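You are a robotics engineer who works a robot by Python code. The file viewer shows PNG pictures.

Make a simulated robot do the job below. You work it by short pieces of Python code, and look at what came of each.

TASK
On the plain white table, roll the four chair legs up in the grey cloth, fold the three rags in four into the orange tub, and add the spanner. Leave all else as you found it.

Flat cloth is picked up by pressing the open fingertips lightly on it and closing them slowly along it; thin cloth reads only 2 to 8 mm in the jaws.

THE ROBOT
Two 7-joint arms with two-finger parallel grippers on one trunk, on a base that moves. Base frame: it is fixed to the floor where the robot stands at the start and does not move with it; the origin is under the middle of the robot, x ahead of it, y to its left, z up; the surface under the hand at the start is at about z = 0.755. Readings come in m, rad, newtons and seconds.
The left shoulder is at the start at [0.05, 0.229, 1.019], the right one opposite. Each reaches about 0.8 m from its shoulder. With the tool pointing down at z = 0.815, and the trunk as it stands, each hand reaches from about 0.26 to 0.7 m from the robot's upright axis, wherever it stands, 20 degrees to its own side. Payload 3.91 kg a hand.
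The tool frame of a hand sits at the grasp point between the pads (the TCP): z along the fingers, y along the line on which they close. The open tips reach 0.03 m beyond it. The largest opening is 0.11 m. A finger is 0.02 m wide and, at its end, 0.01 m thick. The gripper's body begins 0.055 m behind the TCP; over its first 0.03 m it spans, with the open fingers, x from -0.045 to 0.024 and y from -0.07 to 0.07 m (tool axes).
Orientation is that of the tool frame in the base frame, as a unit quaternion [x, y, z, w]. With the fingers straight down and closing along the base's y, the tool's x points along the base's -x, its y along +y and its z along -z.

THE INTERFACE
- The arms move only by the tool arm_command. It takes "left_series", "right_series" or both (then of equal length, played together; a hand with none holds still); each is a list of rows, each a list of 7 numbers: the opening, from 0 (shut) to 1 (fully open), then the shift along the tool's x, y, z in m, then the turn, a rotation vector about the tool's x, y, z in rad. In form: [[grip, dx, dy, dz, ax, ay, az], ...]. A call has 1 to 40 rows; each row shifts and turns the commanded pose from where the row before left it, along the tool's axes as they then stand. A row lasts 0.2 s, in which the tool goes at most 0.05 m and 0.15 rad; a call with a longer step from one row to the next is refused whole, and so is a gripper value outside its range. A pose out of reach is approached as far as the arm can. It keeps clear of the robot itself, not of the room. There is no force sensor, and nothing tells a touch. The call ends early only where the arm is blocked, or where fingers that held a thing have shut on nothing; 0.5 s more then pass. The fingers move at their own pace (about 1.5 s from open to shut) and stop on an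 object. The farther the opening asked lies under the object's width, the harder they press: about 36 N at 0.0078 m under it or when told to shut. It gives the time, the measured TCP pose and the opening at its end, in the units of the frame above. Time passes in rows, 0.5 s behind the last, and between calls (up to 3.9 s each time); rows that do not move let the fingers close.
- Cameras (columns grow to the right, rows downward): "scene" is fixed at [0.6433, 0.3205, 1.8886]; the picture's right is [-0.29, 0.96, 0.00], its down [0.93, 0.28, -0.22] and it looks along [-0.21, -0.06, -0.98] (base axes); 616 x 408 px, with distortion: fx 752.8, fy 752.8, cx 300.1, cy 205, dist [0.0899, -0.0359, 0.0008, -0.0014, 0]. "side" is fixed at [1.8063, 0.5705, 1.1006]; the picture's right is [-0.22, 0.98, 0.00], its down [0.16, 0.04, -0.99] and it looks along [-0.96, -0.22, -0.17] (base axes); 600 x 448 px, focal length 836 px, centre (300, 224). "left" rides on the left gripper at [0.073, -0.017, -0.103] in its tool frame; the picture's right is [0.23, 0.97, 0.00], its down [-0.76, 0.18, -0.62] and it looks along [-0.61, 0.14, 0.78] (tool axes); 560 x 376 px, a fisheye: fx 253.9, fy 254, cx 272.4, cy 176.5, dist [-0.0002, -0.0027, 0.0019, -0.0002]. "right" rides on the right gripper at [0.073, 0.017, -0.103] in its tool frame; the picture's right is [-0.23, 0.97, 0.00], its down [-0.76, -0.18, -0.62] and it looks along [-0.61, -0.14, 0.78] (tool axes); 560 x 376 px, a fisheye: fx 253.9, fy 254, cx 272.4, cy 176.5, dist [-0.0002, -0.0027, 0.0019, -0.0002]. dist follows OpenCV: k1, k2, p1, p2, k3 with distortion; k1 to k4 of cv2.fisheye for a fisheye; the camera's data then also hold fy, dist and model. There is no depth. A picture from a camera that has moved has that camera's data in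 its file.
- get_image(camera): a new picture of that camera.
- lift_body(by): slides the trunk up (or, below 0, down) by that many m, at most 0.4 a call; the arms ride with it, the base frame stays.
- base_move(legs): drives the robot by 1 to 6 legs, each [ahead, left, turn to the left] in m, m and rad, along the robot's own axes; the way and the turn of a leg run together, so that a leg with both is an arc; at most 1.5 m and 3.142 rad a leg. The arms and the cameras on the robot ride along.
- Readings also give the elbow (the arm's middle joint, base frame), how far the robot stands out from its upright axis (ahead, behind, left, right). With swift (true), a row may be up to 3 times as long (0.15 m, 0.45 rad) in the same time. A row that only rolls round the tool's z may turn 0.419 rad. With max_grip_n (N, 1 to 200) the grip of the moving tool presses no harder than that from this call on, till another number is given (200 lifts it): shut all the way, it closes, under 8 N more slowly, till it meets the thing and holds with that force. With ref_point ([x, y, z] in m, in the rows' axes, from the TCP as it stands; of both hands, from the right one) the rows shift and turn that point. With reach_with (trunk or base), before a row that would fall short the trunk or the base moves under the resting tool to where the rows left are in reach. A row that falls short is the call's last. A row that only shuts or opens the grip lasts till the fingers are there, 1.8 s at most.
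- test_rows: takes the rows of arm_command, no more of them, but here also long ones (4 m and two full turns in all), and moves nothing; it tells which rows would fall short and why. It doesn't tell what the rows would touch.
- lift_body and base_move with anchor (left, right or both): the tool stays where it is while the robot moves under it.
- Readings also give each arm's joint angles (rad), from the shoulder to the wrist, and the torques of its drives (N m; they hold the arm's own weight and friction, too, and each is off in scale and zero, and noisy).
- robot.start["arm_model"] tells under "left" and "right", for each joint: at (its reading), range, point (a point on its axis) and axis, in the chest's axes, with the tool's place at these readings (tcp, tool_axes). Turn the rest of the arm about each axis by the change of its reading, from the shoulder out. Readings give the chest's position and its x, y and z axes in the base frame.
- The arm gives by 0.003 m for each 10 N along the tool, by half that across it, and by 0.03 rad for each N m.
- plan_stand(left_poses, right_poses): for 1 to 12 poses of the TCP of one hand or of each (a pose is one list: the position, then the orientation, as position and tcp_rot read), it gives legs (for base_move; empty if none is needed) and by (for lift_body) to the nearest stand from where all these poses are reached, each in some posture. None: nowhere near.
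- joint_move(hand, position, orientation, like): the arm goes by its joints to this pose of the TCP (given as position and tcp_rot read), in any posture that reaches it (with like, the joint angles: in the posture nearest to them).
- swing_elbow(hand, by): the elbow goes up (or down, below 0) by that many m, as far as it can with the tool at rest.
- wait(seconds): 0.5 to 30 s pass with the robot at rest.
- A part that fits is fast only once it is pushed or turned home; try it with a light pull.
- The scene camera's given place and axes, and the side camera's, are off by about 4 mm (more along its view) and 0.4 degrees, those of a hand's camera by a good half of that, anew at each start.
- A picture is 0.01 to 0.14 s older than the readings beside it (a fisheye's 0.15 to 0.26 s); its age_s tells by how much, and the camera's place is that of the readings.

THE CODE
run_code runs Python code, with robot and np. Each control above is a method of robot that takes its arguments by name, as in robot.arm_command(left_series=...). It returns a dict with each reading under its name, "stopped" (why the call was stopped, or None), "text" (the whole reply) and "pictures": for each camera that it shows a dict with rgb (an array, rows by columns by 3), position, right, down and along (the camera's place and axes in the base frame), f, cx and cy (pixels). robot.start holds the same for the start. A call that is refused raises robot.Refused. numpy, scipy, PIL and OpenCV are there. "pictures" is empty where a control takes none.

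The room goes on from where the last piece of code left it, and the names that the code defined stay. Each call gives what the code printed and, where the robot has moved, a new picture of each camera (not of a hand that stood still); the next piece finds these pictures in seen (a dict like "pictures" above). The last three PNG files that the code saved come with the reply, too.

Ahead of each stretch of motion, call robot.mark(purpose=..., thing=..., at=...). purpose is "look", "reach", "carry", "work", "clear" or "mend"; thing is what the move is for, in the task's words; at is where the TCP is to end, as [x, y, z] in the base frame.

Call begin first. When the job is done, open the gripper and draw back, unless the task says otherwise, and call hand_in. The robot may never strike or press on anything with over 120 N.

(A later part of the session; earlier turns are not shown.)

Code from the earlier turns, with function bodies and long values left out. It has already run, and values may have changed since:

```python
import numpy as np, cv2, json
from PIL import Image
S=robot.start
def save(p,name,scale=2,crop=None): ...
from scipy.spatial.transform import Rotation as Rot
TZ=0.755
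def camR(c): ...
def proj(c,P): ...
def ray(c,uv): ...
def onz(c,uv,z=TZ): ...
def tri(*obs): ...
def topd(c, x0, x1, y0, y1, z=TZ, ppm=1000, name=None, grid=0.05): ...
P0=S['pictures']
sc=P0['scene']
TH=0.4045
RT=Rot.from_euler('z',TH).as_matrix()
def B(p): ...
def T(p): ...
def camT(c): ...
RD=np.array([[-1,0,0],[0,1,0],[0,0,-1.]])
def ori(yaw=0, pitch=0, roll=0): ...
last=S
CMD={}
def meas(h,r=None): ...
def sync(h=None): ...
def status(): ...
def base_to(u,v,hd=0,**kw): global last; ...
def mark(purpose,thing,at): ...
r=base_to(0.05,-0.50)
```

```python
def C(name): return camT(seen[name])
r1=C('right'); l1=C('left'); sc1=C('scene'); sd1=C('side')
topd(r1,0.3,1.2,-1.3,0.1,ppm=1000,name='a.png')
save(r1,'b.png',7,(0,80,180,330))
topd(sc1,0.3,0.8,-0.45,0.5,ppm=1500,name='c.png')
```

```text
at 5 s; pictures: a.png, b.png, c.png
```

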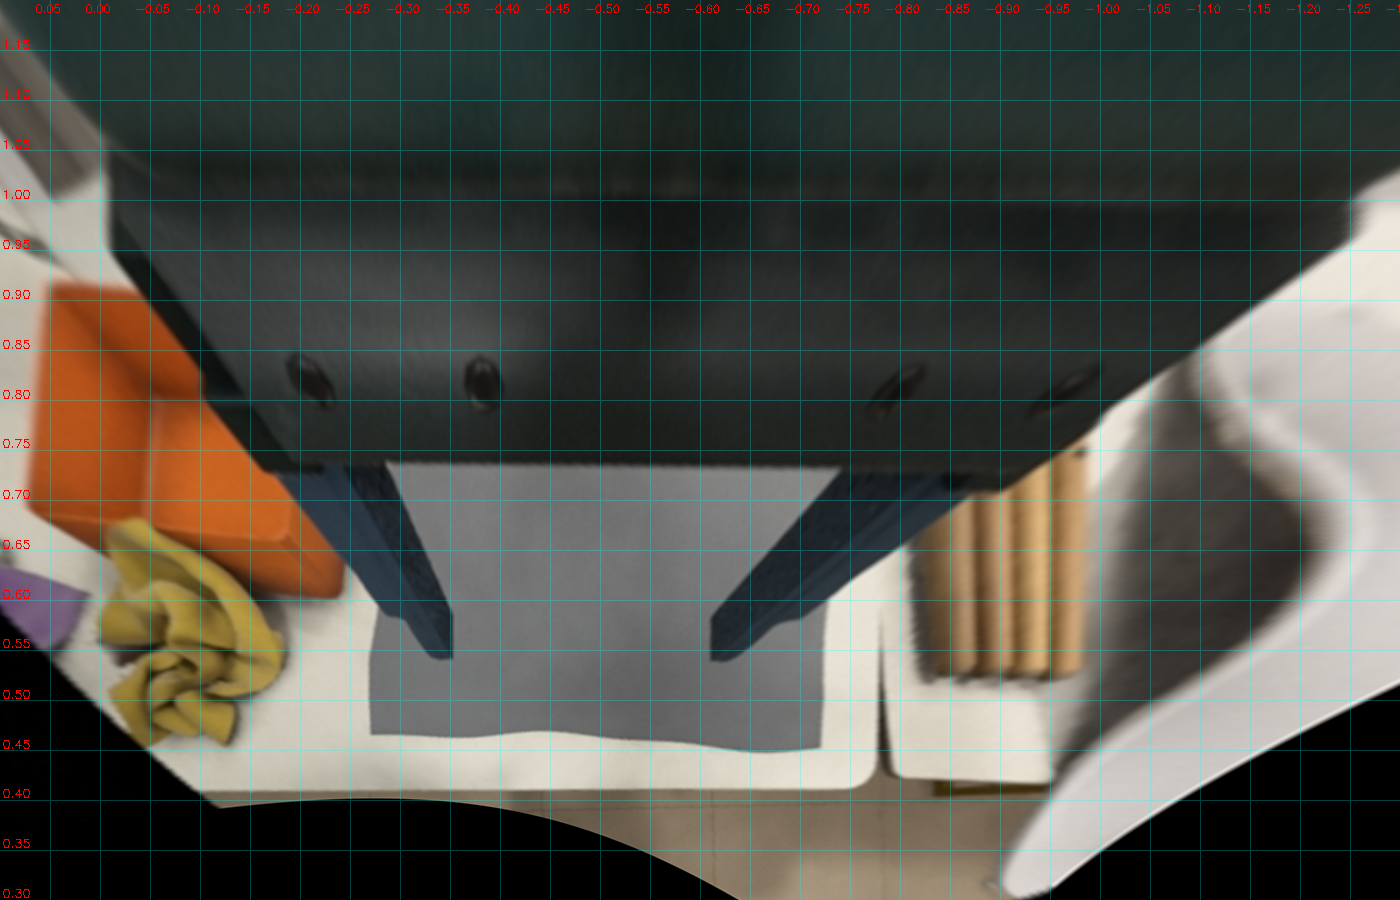

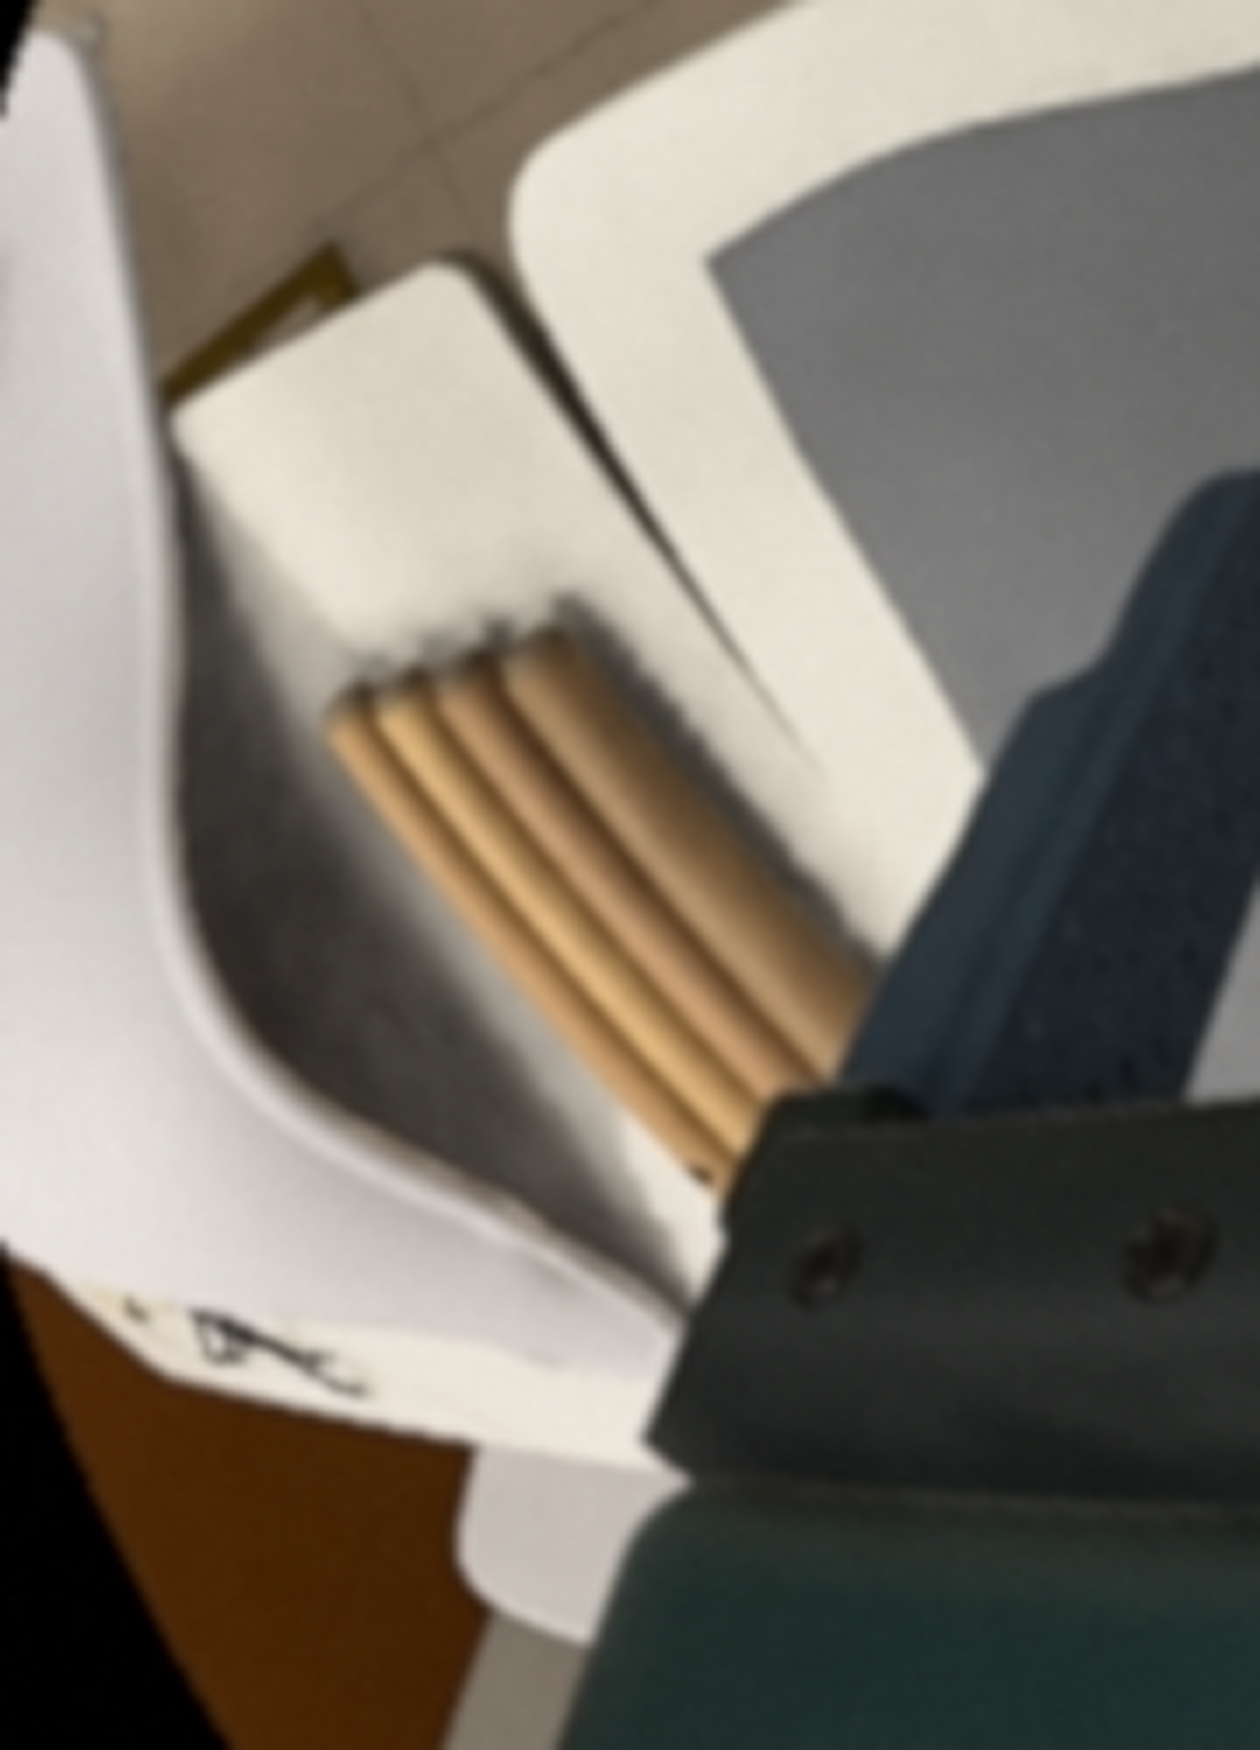

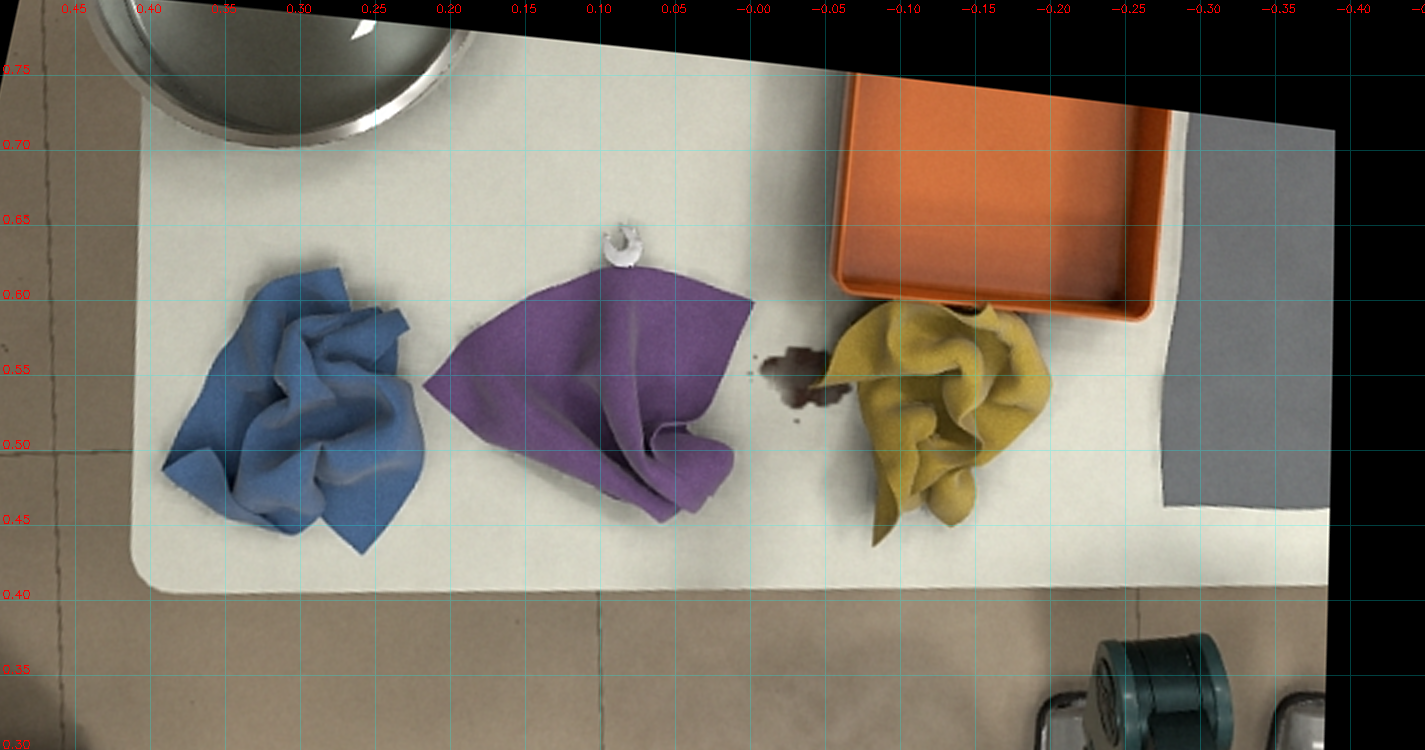

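```python
r0=camT(P0['right']); l0=camT(P0['left'])
print('back tip',tri((r0,(42,226)),(r1,(7,85))))
print('table2 corner',tri((r0,(80,248)),(r1,(64,117))))
print('table1 corner',tri((r0,(81,243)),(r1,(74,103))))
print('cloth corner',tri((r0,(96,248)),(r1,(101,117.5))))
print('cloth corner',tri((r0,(209,167)),(r1,(416,48)),(sc1,(75.5,228))))
print('leg end',tri((r0,(91,279)),(r1,(48,182))))
def seg(a,b,n,ease=False):
    pa,Ra,ga=a; pb,Rb,gb=b
    rv=Rot.from_matrix(Ra.T@Rb).as_rotvec(); out=[]
    for i in range(1,n+1):
        s=i/n
        out.append([pa+(pb-pa)*s,Ra@Rot.from_rotvec(rv*s).as_matrix(),gb])
    return out
def nrows(a,b,v,w):
    return max(1,int(np.ceil(max(np.linalg.norm(b[0]-a[0])/v,Rot.from_matrix(a[1].T@b[1]).magnitude()/w)-1e-9)))
def W(p=None,R=None,g=None,d=None,v=0.045,w=0.14,n=None,ramp=False): return dict(p=p,R=R,g=g,d=d,v=v,w=w,n=n,ramp=ramp)
def res(cur,wp):
    p=cur[0] if wp['p'] is None else np.array(wp['p'],float)
    if wp['d'] is not None: p=p+np.array(wp['d'],float)
    return [p,cur[1] if wp['R'] is None else wp['R'],cur[2] if wp['g'] is None else wp['g']]
def build(left=None,right=None,start=None):
    # with both lists of the same length, the segments run in step
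    L={h:w for h,w in (('left',left),('right',right)) if w}
    cur={h:list((start or CMD)[h]) for h in L}; out={h:[] for h in L}
    step=len(L)==2 and len(left)==len(right)
    for i in range(max(len(w) for w in L.values())):
        tg={h:res(cur[h],L[h][i]) for h in L if i<len(L[h])}
        ns={h:max(L[h][i]['n'] or 1,nrows(cur[h],tg[h],L[h][i]['v'],L[h][i]['w'])) for h in tg}
        for h in tg:
            n=max(ns.values()) if step else ns[h]
            s=seg(cur[h],tg[h],n)
            if L[h][i]['ramp']:
                for k,e in enumerate(s): e[2]=cur[h][2]+(tg[h][2]-cur[h][2])*(k+1)/n
            out[h]+=s; cur[h]=tg[h]
    n=max(len(o) for o in out.values())
    for h in out: out[h]+=[out[h][-1]]*(n-len(out[h]))
    return out
def torows(a,poses):
    rows=[]
    for b in poses:
        rows.append([float(b[2])]+[float(x) for x in a[1].T@(b[0]-a[0])]+[float(x) for x in Rot.from_matrix(a[1].T@b[1]).as_rotvec()]); a=b
    return rows
def play(P,quiet=False,**kw):
    global last
    n=len(next(iter(P.values()))); i=0
    while i<n:
        k=min(40,n-i)
        args={h+'_series':torows(CMD[h],P[h][i:i+k]) for h in P}
        last=robot.arm_command(**args,**kw)
        for h in P: CMD[h]=list(P[h][i+k-1])
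        i+=k
        if last['stopped']:
            print('STOPPED',last['text']); sync(); return False
    if not quiet: status()
    return True
def go(left=None,right=None,quiet=False,**kw): return play(build(left,right),quiet,**kw)
def test(left=None,right=None):
    P=build(left,right,None)
    idx=None
    args={}
    for h in P:
        n=len(P[h]); ii=sorted(set(np.linspace(0,n-1,min(n,40)).round().astype(int)))
        args[h+'_series']=torows(CMD[h],[P[h][j] for j in ii])
    print(len(P[h]),'rows:',robot.test_rows(**args)['text'])
def pose7(p,R): return [float(x) for x in B(p)]+[float(x) for x in Rot.from_matrix(RT@R).as_quat()]
print(robot.plan_stand(right_poses=[pose7([0.72,-0.85,0.79],ori()),pose7([0.55,-0.5,0.8],ori(90))]))
```

```text
back tip (array([ 0.28349919, -1.03940761,  0.67174104]), [0.002476267886674359, 0.002476724452509805])
table2 corner (array([ 0.42573032, -0.80641731,  0.74590851]), [0.00038039838766072416, 0.0003805729971767863])
table1 corner (array([ 0.41507578, -0.76211725,  0.75011219]), [0.001349008426909646, 0.0013491268236267941])
cloth corner (array([ 0.45448305, -0.71915654,  0.75484948]), [6.48617889042535e-05, 6.46444400176273e-05])
cloth corner (array([ 0.46473341, -0.27202208,  0.75893494]), [0.0008346497238884129, 0.000514991580197733, 0.0008762974342505928])
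leg end (array([ 0.5246158 , -0.95700462,  0.75967338]), [0.00022383512693213142, 0.0002203389862117082])
{'stopped': None, 'text': 'legs: [[0.075, -0.075, 0.0], [0.0, 0.0, 0.262]]\nby: 0.0', 'legs': [[0.075, -0.075, 0.0], [0.0, 0.0, 0.262]], 'by': 0.0, 'pictures': {}}
at 5 s; pictures: scene, side
```

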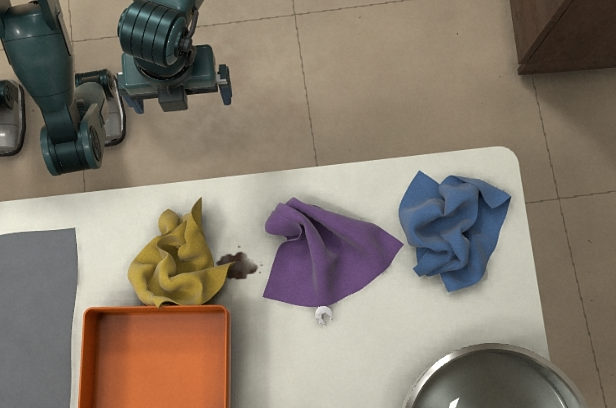

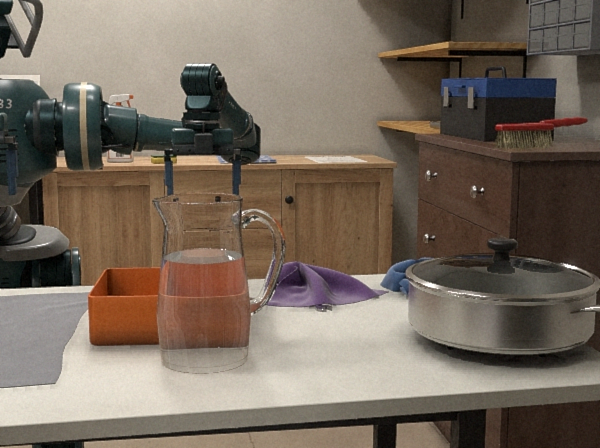

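```python
mark('reach','chair legs',[0.70,-0.85,0.95])
base_to(0.17,-0.52); status()
r2=camT(robot.get_image(camera='right')['pictures']['right'])
test(right=[W([0.70,-0.85,0.96],ori(0,8))])
```

```text
t 6.4 stopped None robotT [ 0.171 -0.519] hd -0.4 chest z 1.0187 out [0.46, 0.3, 0.6, 0.3]
left [ 0.4578 -0.0836  0.9253] cmd-meas [0. 0. 0.] rot err 0.000 w 0.11 z [ 0.    0.01 -1.  ] y [0.01 1.   0.01] q [-0.71  1.39  1.16  2.15  1.69 -2.01  0.46] elb [0.21 0.02 0.99]
right [ 0.5882 -0.4626  0.9554] cmd-meas [0. 0. 0.] rot err 0.000 w 0.11 z [ 0.  0. -1.] y [0.01 1.   0.  ] q [ 1.86  0.08 -1.51  1.47 -1.3   1.67 -1.73] elb [ 0.52 -0.75  1.11]
9 rows: every row is in reach
at 6 s; pictures: scene, right, left, side
```

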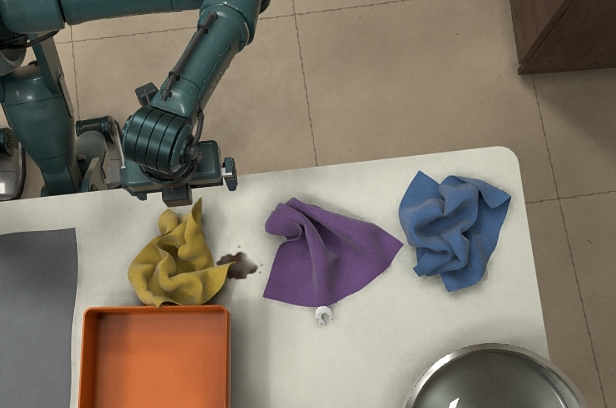

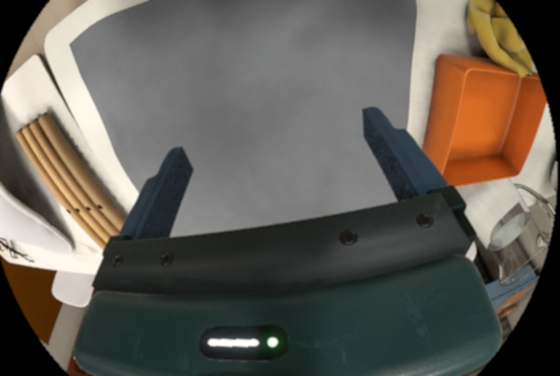

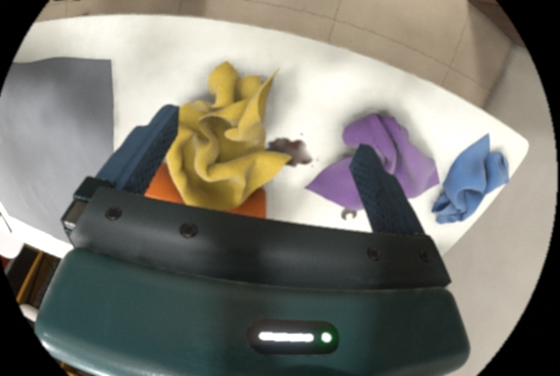

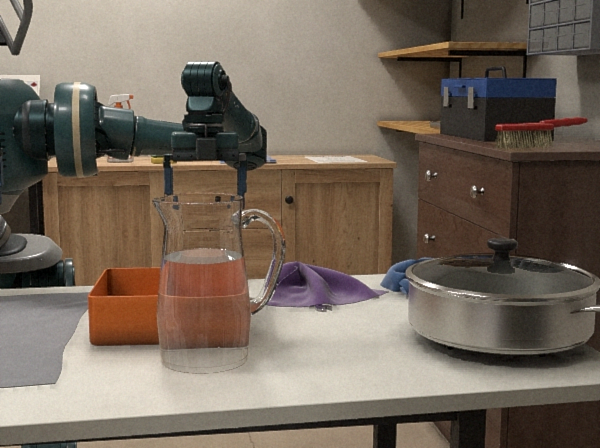

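```python
l2=C('left')
mark('reach','chair legs',[0.72,-0.85,0.96])
go(right=[W([0.72,-0.85,0.96],ori(0,10))])
def shot(n): return camT(robot.get_image(camera=n)['pictures'][n])
r3=shot('right')
topd(r3,0.4,1.1,-1.2,-0.5,z=0.762,ppm=1600,name='a.png')
save(r3,'b.png',2.5)
```

```text
t 8.8 stopped None robotT [ 0.172 -0.519] hd -0.4 chest z 1.0186 out [0.58, 0.3, 0.6, 0.52]
left [ 0.4582 -0.0836  0.9253] cmd-meas [-0.4 -0.1  0. ] rot err 0.002 w 0.11 z [ 0.01  0.01 -1.  ] y [0.01 1.   0.01] q [-0.71  1.39  1.16  2.15  1.7  -2.01  0.46] elb [0.21 0.02 0.98]
right [ 0.7198 -0.8507  0.9595] cmd-meas [0.2 0.7 0.5] rot err 0.001 w 0.11 z [ 0.17  0.   -0.98] y [0. 1. 0.] q [ 1.81  0.9  -1.52  1.4  -1.55  1.67 -2.64] elb [ 0.43 -0.98  1.07]
at 9 s; pictures: scene, right, side, a.png, b.png
```

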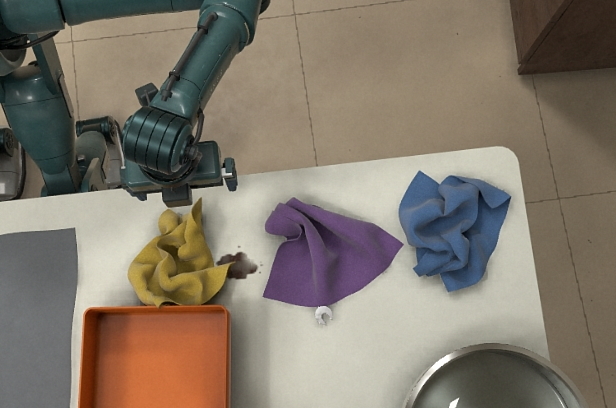

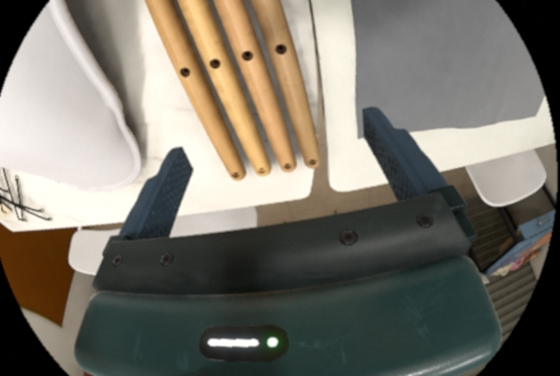

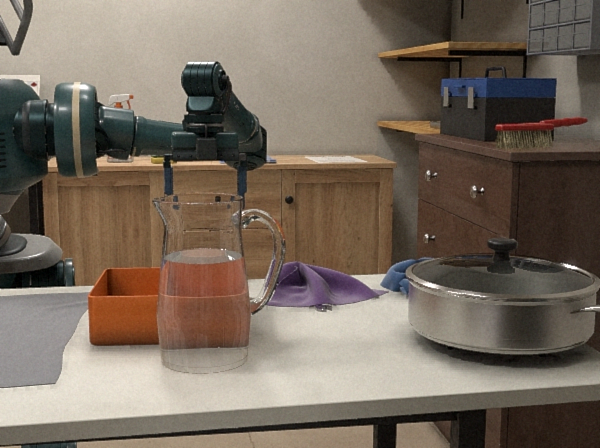

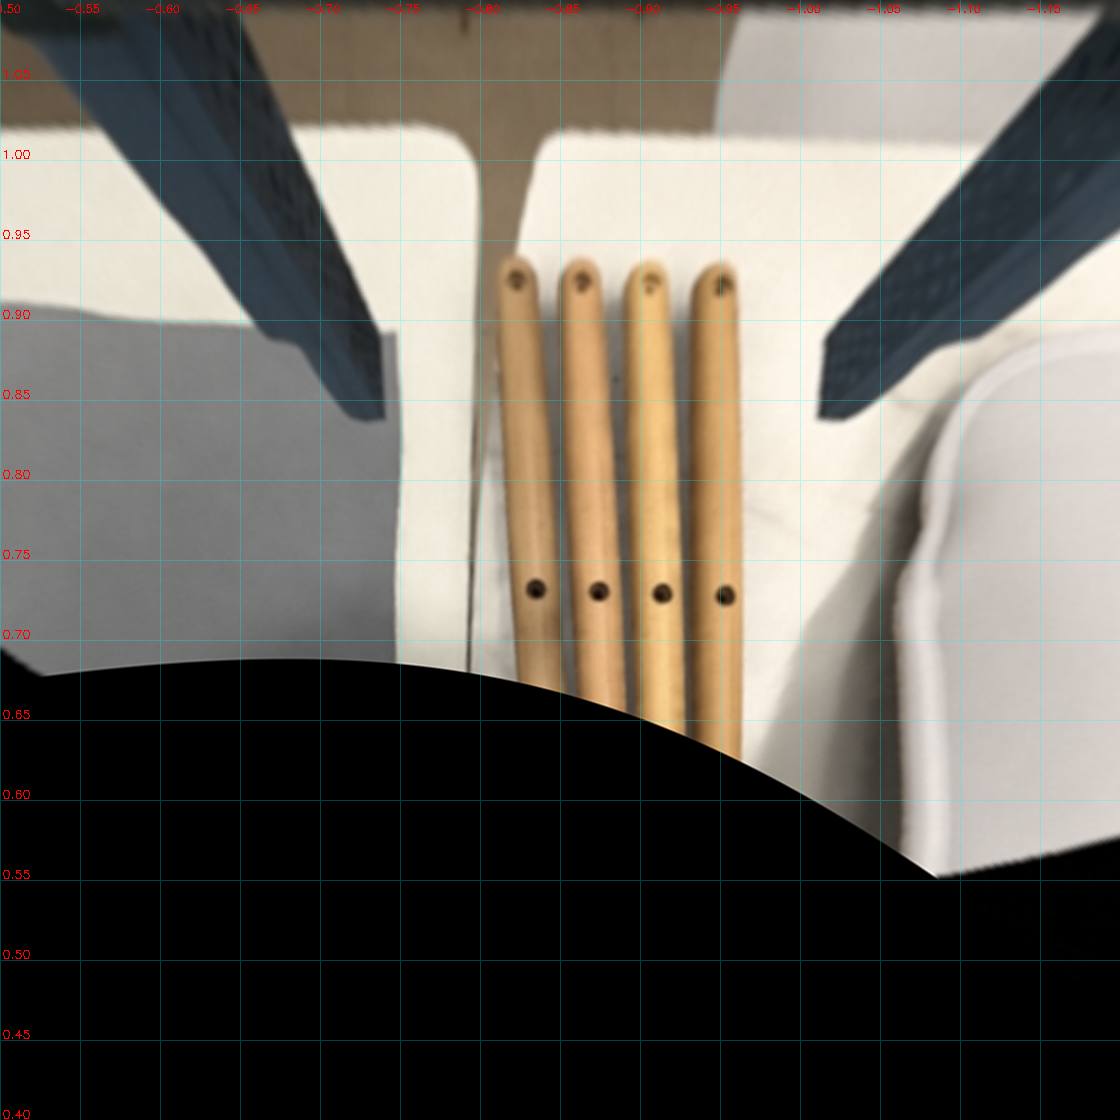

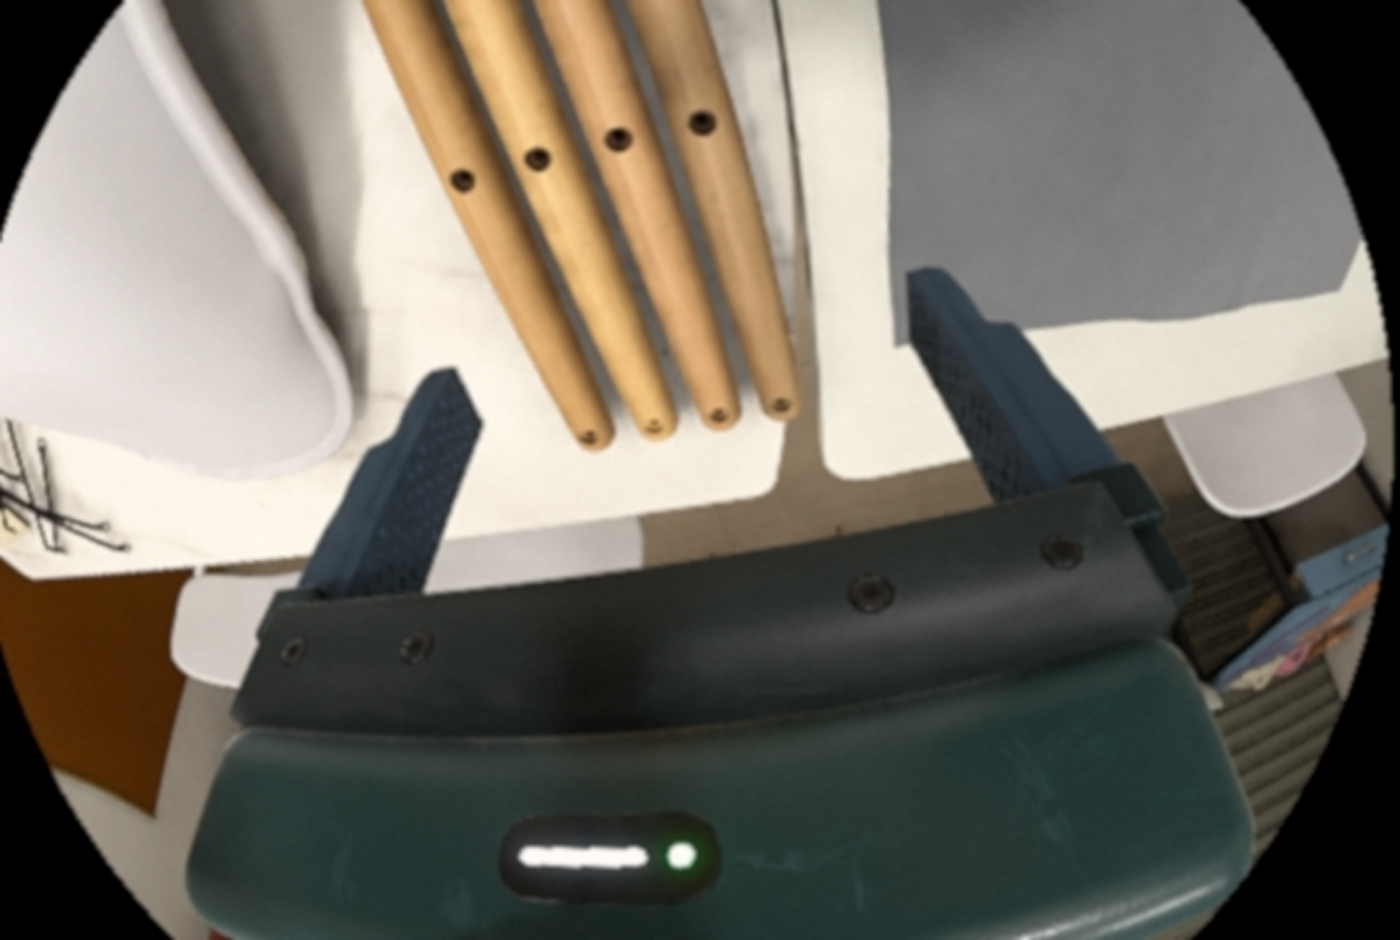

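```python
save(r2,'a.png',8,(0,90,140,270))
save(r3,'b.png',6,(130,0,340,200))
topd(r2,0.4,1.1,-1.2,-0.2,z=0.762,ppm=1300,name='c.png')
```

```text
at 9 s; pictures: a.png, b.png, c.png
```

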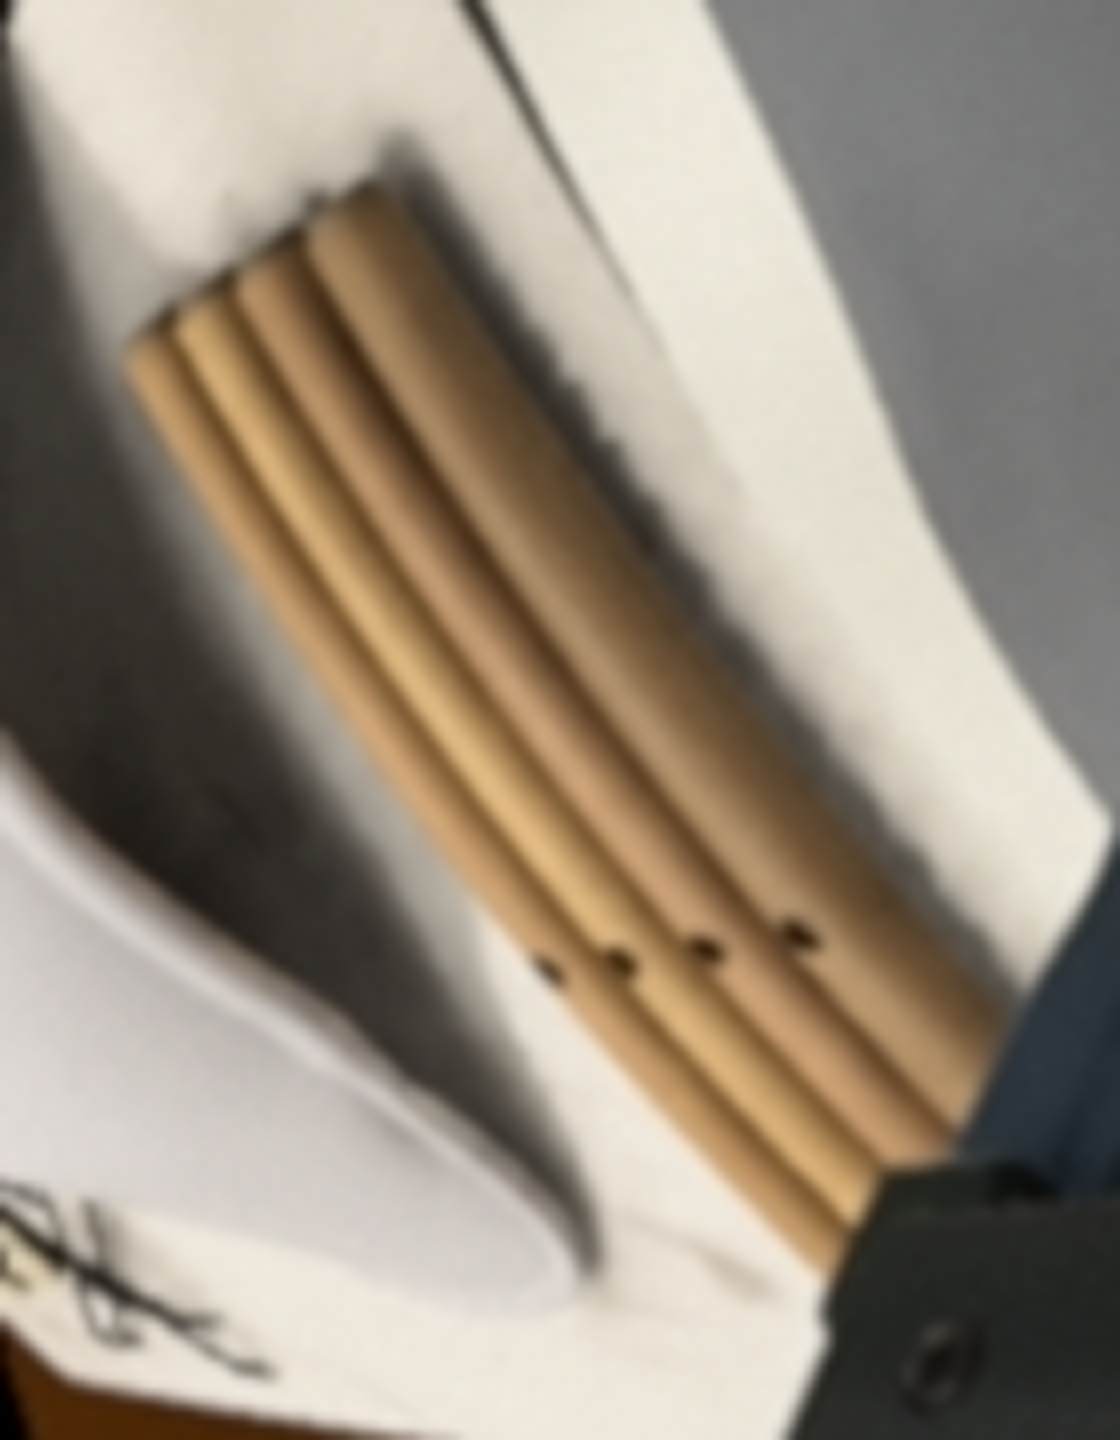

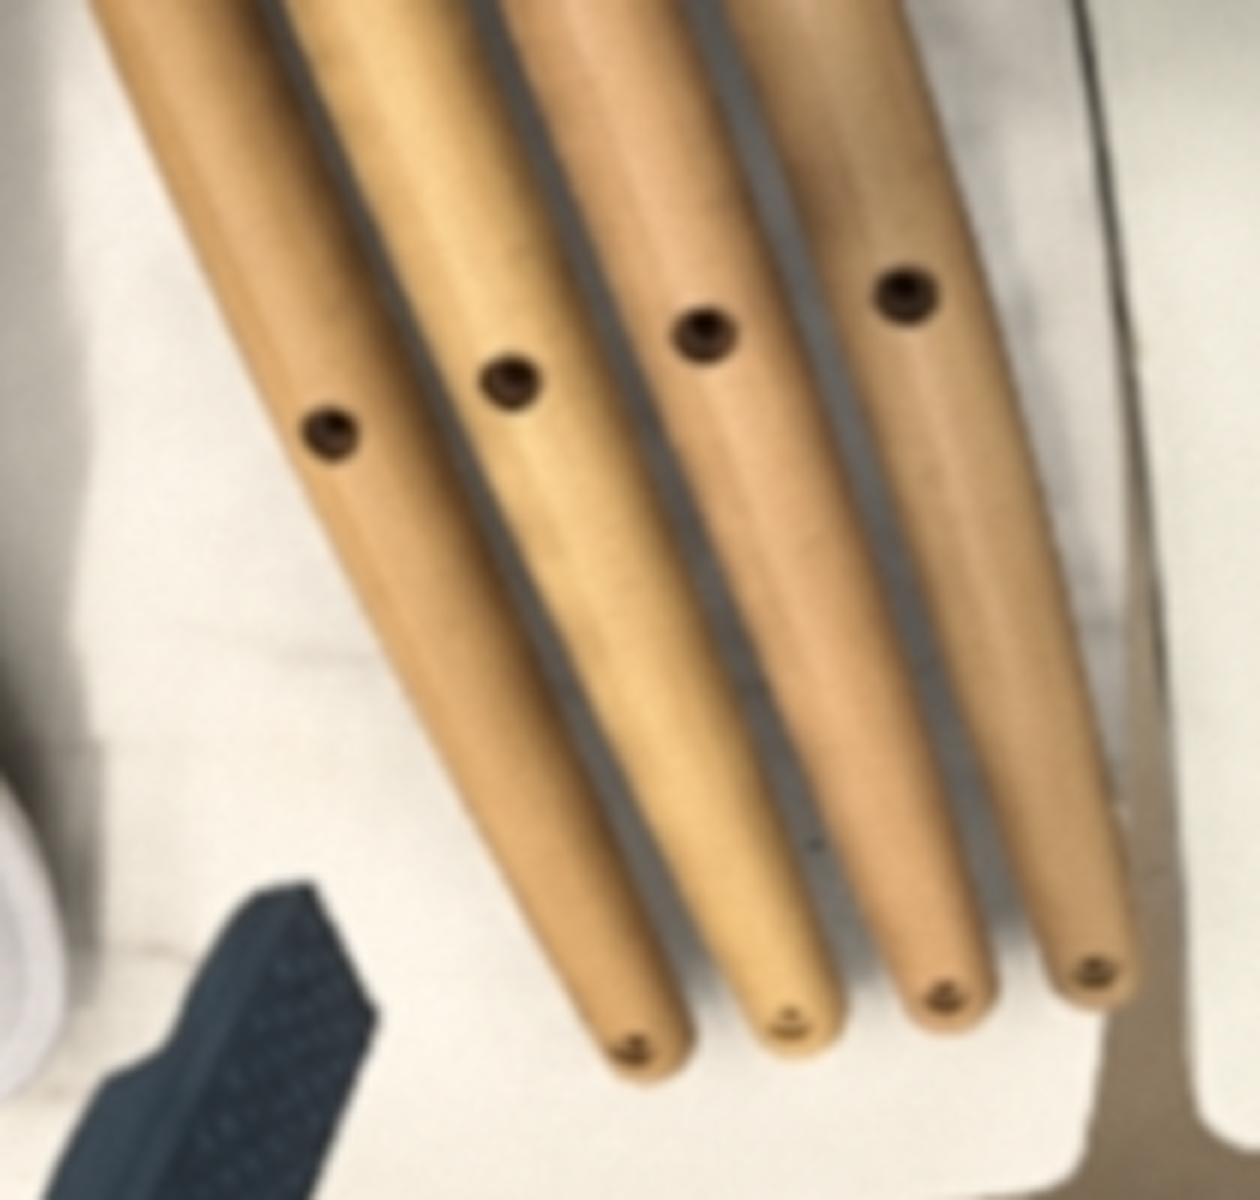

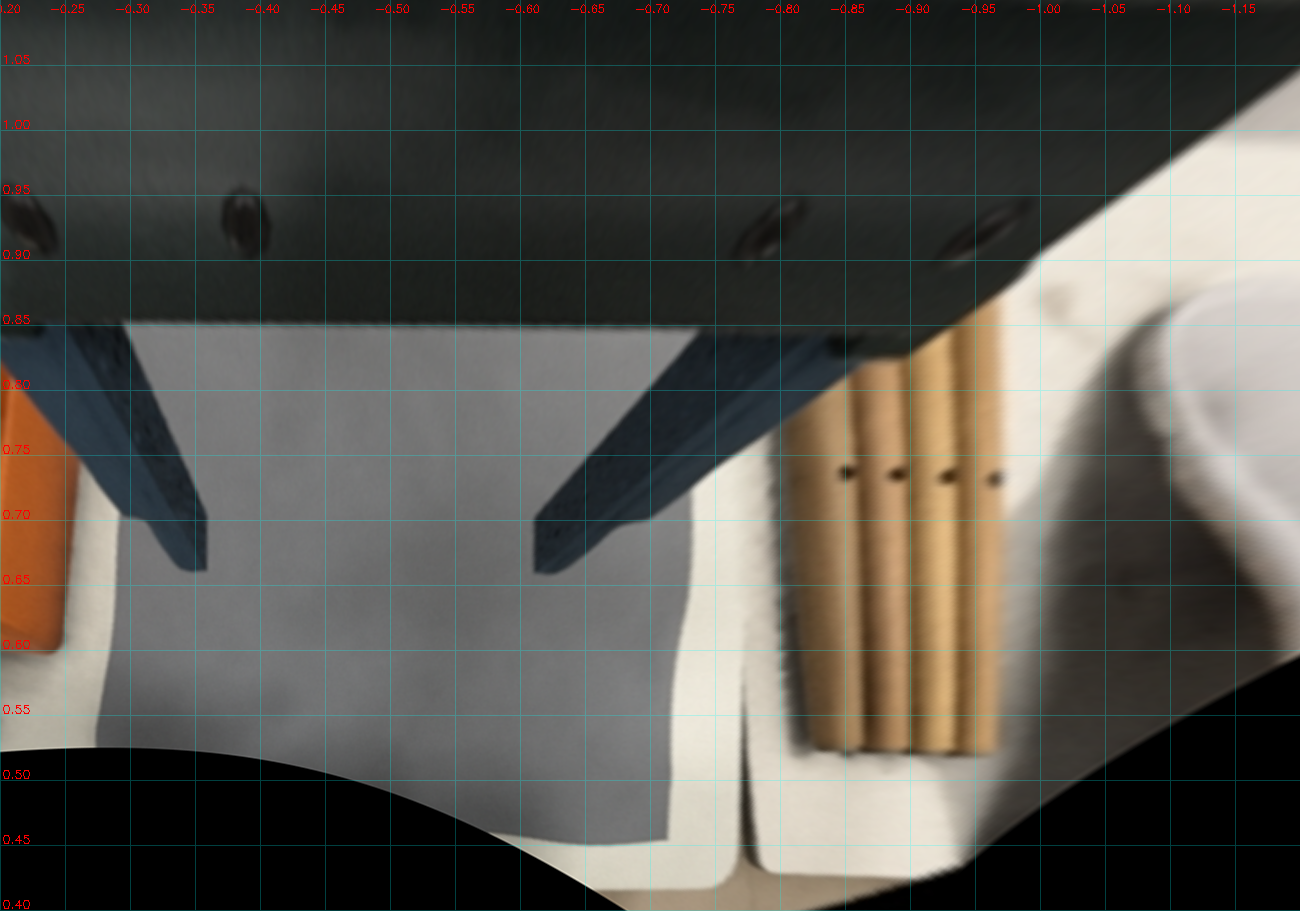

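```python
h2=[(797,935),(703,950),(617,963),(546,971)]; h3=[(906,295),(704,335),(511,382),(331,434)]
for a,b in zip(h2,h3):
    print(tri((r2,((a[0]+.5)/8-.5,(a[1]+.5)/8-.5+90)),(r3,((b[0]+.5)/6-.5+130,(b[1]+.5)/6-.5))))
for b in [(1095,1005),(947,1030),(797,1055),(647,1082)]: print(onz(r3,(b[0]/6+130,b[1]/6),0.768))
for a in [(345,210),(270,258),(205,300),(150,335)]: print(onz(r2,(a[0]/8,a[1]/8+90),0.768))
print('cloth far right',onz(r3,(357,138.5),0.757),'far left',onz(r3,(536,116),0.757), 'near right',onz(r2,(70,44),0.757))
print('cloth far left side',onz(sd1,(56,384),0.757), tri((sd1,(56,384)),(r3,(536,116))))
AM=S['arm_model']
def fk(h,q,full=False):
    m=AM[h]; R=np.eye(3); t=np.zeros(3); ax=[];pt=[]
    for i in range(7):
        a=R@np.array(m['axis'][i]); a/=np.linalg.norm(a); p=R@np.array(m['point'][i])+t
        ax.append(a);pt.append(p)
        Ri=Rot.from_rotvec(a*(q[i]-m['at'][i])).as_matrix()
        R=Ri@R; t=Ri@(t-p)+p
    P=R@np.array(m['tcp'])+t; M=R@np.array(m['tool_axes']).T
    return (P,M,ax,pt) if full else (P,M)
def chest():
    return T(last['chest position']), RT.T@np.array(last['chest axes']).T
cp,cR=chest()
for h in ('left','right'):
    P,M=fk(h,last[h+'_joint angles']); print(cp+cR@P,meas(h)[0],Rot.from_matrix((cR@M).T@meas(h)[1]).magnitude())
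from scipy.optimize import least_squares
def ik(h,p,R,q0,cp=None,cR=None,reg=0.002):
    if cp is None: cp,cR=chest()
    if cR is None: cR=np.eye(3)
    pl=cR.T@(np.array(p)-cp); Rl=cR.T@R; rg=np.array(AM[h]['range']); q0=np.clip(q0,rg[:,0]+0.021,rg[:,1]-0.021)
    def f(q):
        P,M=fk(h,q); return np.r_[P-pl,0.2*Rot.from_matrix(M@Rl.T).as_rotvec(),reg*(q-q0)]
    def J(q):
        P,M,ax,pt=fk(h,q,True)
        return np.vstack([np.array([np.r_[np.cross(a,P-b),0.2*a] for a,b in zip(ax,pt)]).T,reg*np.eye(7)])
    s=least_squares(f,q0,J,bounds=(rg[:,0]+0.02,rg[:,1]-0.02),max_nfev=60)
    e=f(s.x); el=cp+cR@fk(h,s.x,True)[3][3]
    return s.x,float(np.linalg.norm(e[:6])),el
print(ik('right',[0.72,-0.85,0.79],ori(0,0),np.array(last['right_joint angles'])))
```

```text
(array([ 0.72715704, -0.8348406 ,  0.77429671]), [0.00024058521948267813, 0.0002402453284833568])
(array([ 0.72585446, -0.87263778,  0.77434969]), [0.00021612046373819063, 0.00021566153685084725])
(array([ 0.72428337, -0.91019101,  0.77477927]), [0.00039547412692124987, 0.00039541950298761607])
(array([ 0.72420288, -0.9491069 ,  0.77184347]), [0.00038439247209098507, 0.00038470291836069544])
[ 0.93220471 -0.82379202  0.768     ]
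[ 0.93129134 -0.86437168  0.768     ]
[ 0.93018624 -0.90594381  0.768     ]
[ 0.92981351 -0.94910275  0.768     ]
[ 0.52630988 -0.83393052  0.768     ]
[ 0.52516576 -0.86882546  0.768     ]
[ 0.52380197 -0.90265038  0.768     ]
[ 0.52216076 -0.93417902  0.768     ]
cloth far right [ 0.89712151 -0.74658433  0.757     ] far left [ 0.91013488 -0.29546312  0.757     ] near right [ 0.45454762 -0.71542896  0.757     ]
cloth far left side [ 0.9253739  -0.29468437  0.757     ] (array([ 0.91189839, -0.29483441,  0.75420916]), [0.0023088508423486057, 0.002308192967984201])
[ 0.45805303 -0.08385694  0.92556416] [ 0.45818718 -0.08356774  0.9253    ] 0.0010015928185067788
[ 0.71948079 -0.85025611  0.95907895] [ 0.71977444 -0.85072819  0.9595    ] 0.003758660050164473
(array([ 1.5257223 ,  0.83923312, -1.62413484,  1.30403557, -1.57689949,
        1.47895916, -2.67800866]), 5.567340403710607e-06, array([ 0.44377919, -0.96563909,  1.00759589]))
at 9 s; pictures: none, as the robot has not moved
```

```python
print(tri((l0,(34.3,276.5)),(r3,(1095/6+130,1005/6))))
for z in (0.75,0.758,0.766): print(z,onz(r3,(1095/6+130,1008/6),z),onz(l0,(34.3,276.5),z))
im=topd(r3,0.62,0.97,-1.0,-0.78,z=0.758,ppm=4000,name='a.png',grid=0.02)
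im=topd(r3,0.62,0.97,-1.0,-0.78,z=0.758,ppm=4000,grid=0)
sat=cv2.cvtColor(im,cv2.COLOR_RGB2HSV)[...,1]
for u in (0.68,0.70,0.75,0.80,0.85,0.90):
    row=sat[int((0.97-u)*4000)]>55; e=np.where(np.diff(row.astype(int))!=0)[0]
    print(u,np.round(-0.78-e/4000,4))
topd(r1,0.45,0.8,-1.05,-0.75,z=0.745,ppm=3000,name='b.png',grid=0.02)
```

```text
(array([ 0.92684918, -0.8247627 ,  0.7643954 ]), [0.006348388874458661, 0.006349385342014922])
0.75 [ 0.95298749 -0.82329805  0.75      ] [ 0.94325922 -0.8669971   0.75      ]
0.758 [ 0.94427256 -0.82357409  0.758     ] [ 0.92635162 -0.83321179  0.758     ]
0.766 [ 0.93555764 -0.82385013  0.766     ] [ 0.90944402 -0.79942649  0.766     ]
0.68 [-0.822  -0.8542 -0.8585 -0.8928 -0.8948 -0.966 ]
0.7 [-0.8208 -0.8528 -0.8575 -0.8918 -0.894  -0.9665]
0.75 [-0.8172 -0.85   -0.8542 -0.8902 -0.8918 -0.9662]
0.8 [-0.7958 -0.7985 -0.8138 -0.8475 -0.8512 -0.8872 -0.8905 -0.9278 -0.9302
 -0.966 ]
0.85 [-0.7975 -0.8048 -0.811  -0.8438 -0.8492 -0.8842 -0.8892 -0.9255 -0.9302
 -0.965 ]
0.9 [-0.7985 -0.8398 -0.8475 -0.8802 -0.8885 -0.9225 -0.9308 -0.9638]
at 9 s; pictures: a.png, b.png
```

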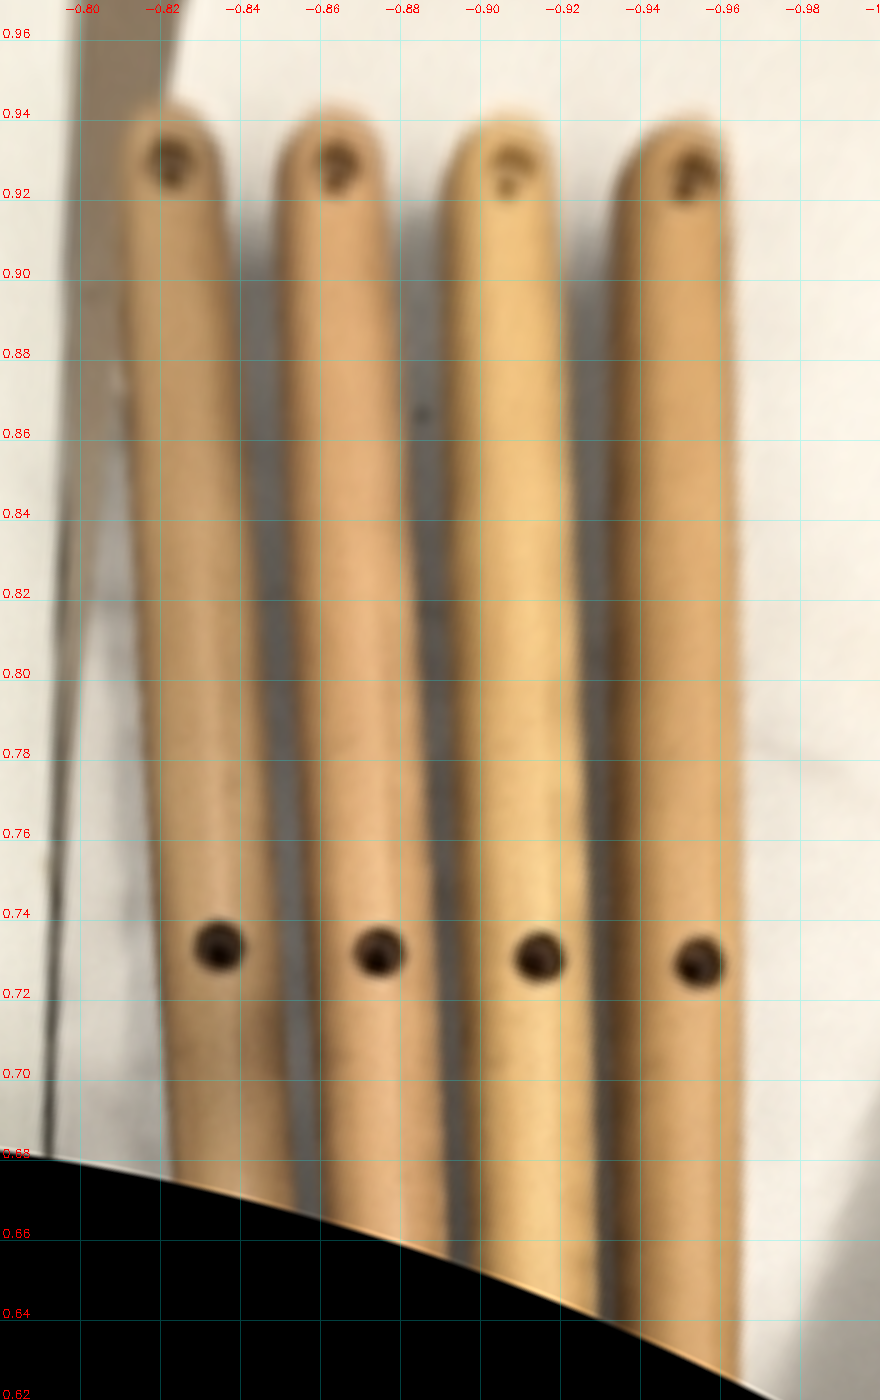

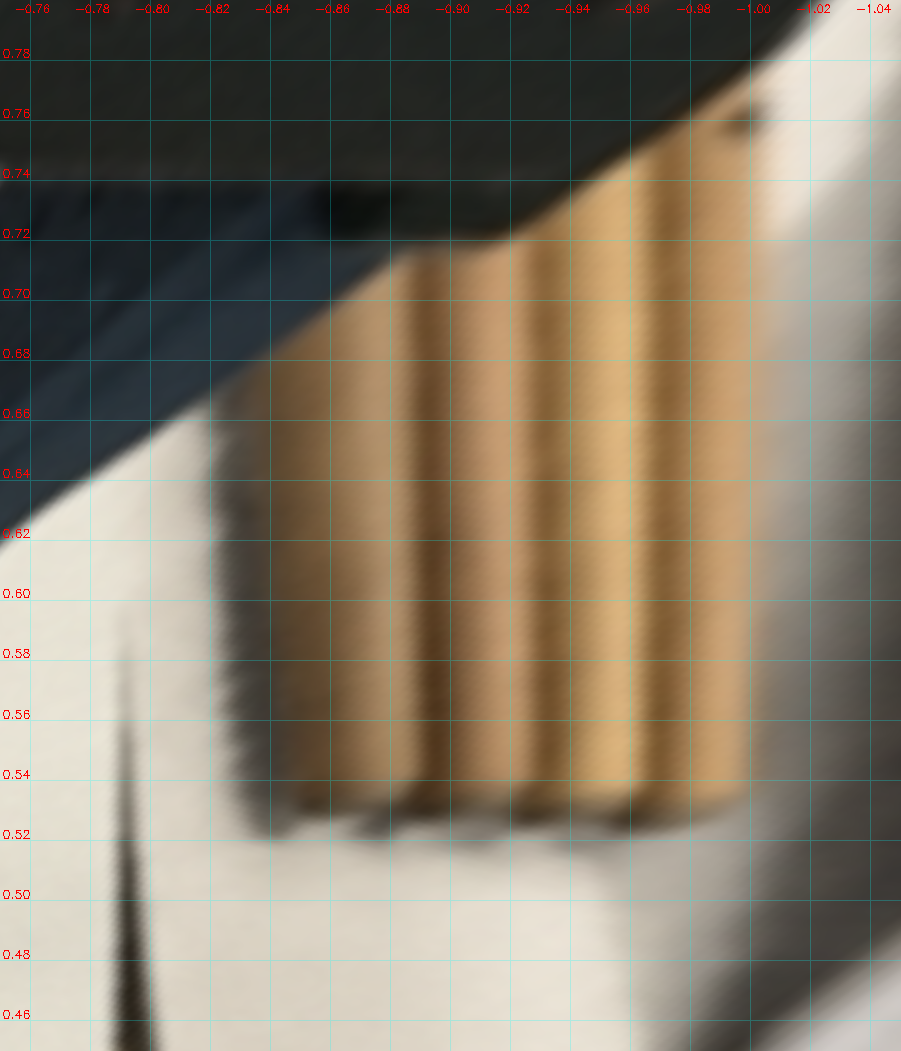

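```python
mark('reach','chair legs',[0.729,-0.850,0.781])
go(right=[W([0.729,-0.850,0.815],ori(3,0),g=0.69,v=0.035)])
r4=shot('right')
topd(r4,0.66,0.95,-1.0,-0.74,z=0.759,ppm=3500,name='a.png',grid=0.02)
def tips(h,w=None,pose=None):
    p,R=pose or meas(h); w=last[h+'_gripper_width'] if w is None else w
    return [[p+R@np.array([x,s*(w/2+t),0.03]) for x,t in ((-.01,0),(.01,0),(.01,.01),(-.01,.01))] for s in (-1,1)]
def draw(c,polys,name,scale=2.5,crop=None,pts=[]):
    im=cv2.resize(np.ascontiguousarray(c['rgb']),None,fx=scale,fy=scale,interpolation=cv2.INTER_CUBIC)
    for pl in polys:
        uv=(proj(c,np.array(pl))+.5)*scale-.5; cv2.polylines(im,[uv.round().astype(np.int32)],True,(255,0,0),1)
    for p in pts:
        uv=(proj(c,np.array(p))+.5)*scale-.5; cv2.circle(im,tuple(int(x) for x in uv.round()),4,(0,255,0),1)
    if crop: im=im[int(crop[1]*scale):int(crop[3]*scale),int(crop[0]*scale):int(crop[2]*scale)]
    Image.fromarray(im).save(name)
tp=tips('right'); draw(r4,tp+[[np.r_[q[:2],0.759] for q in t] for t in tp],'b.png',4,(120,0,440,230))
```

```text
t 10.2 stopped None robotT [ 0.172 -0.519] hd -0.4 chest z 1.0184 out [0.6, 0.3, 0.6, 0.5]
left [ 0.4582 -0.0837  0.9254] cmd-meas [-0.4  0.1 -0.1] rot err 0.002 w 0.11 z [ 0.01  0.01 -1.  ] y [0.01 1.   0.01] q [-0.71  1.39  1.16  2.15  1.7  -2.01  0.46] elb [0.21 0.02 0.98]
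right [ 0.729  -0.85    0.8145] cmd-meas [-0.   0.   0.5] rot err 0.005 w 0.076 z [-0.  0. -1.] y [-0.05  1.    0.  ] q [ 1.57  0.81 -1.62  1.25 -1.55  1.52 -2.76] elb [ 0.45 -0.96  1.02]
at 10 s; pictures: scene, right, side, a.png, b.png
```

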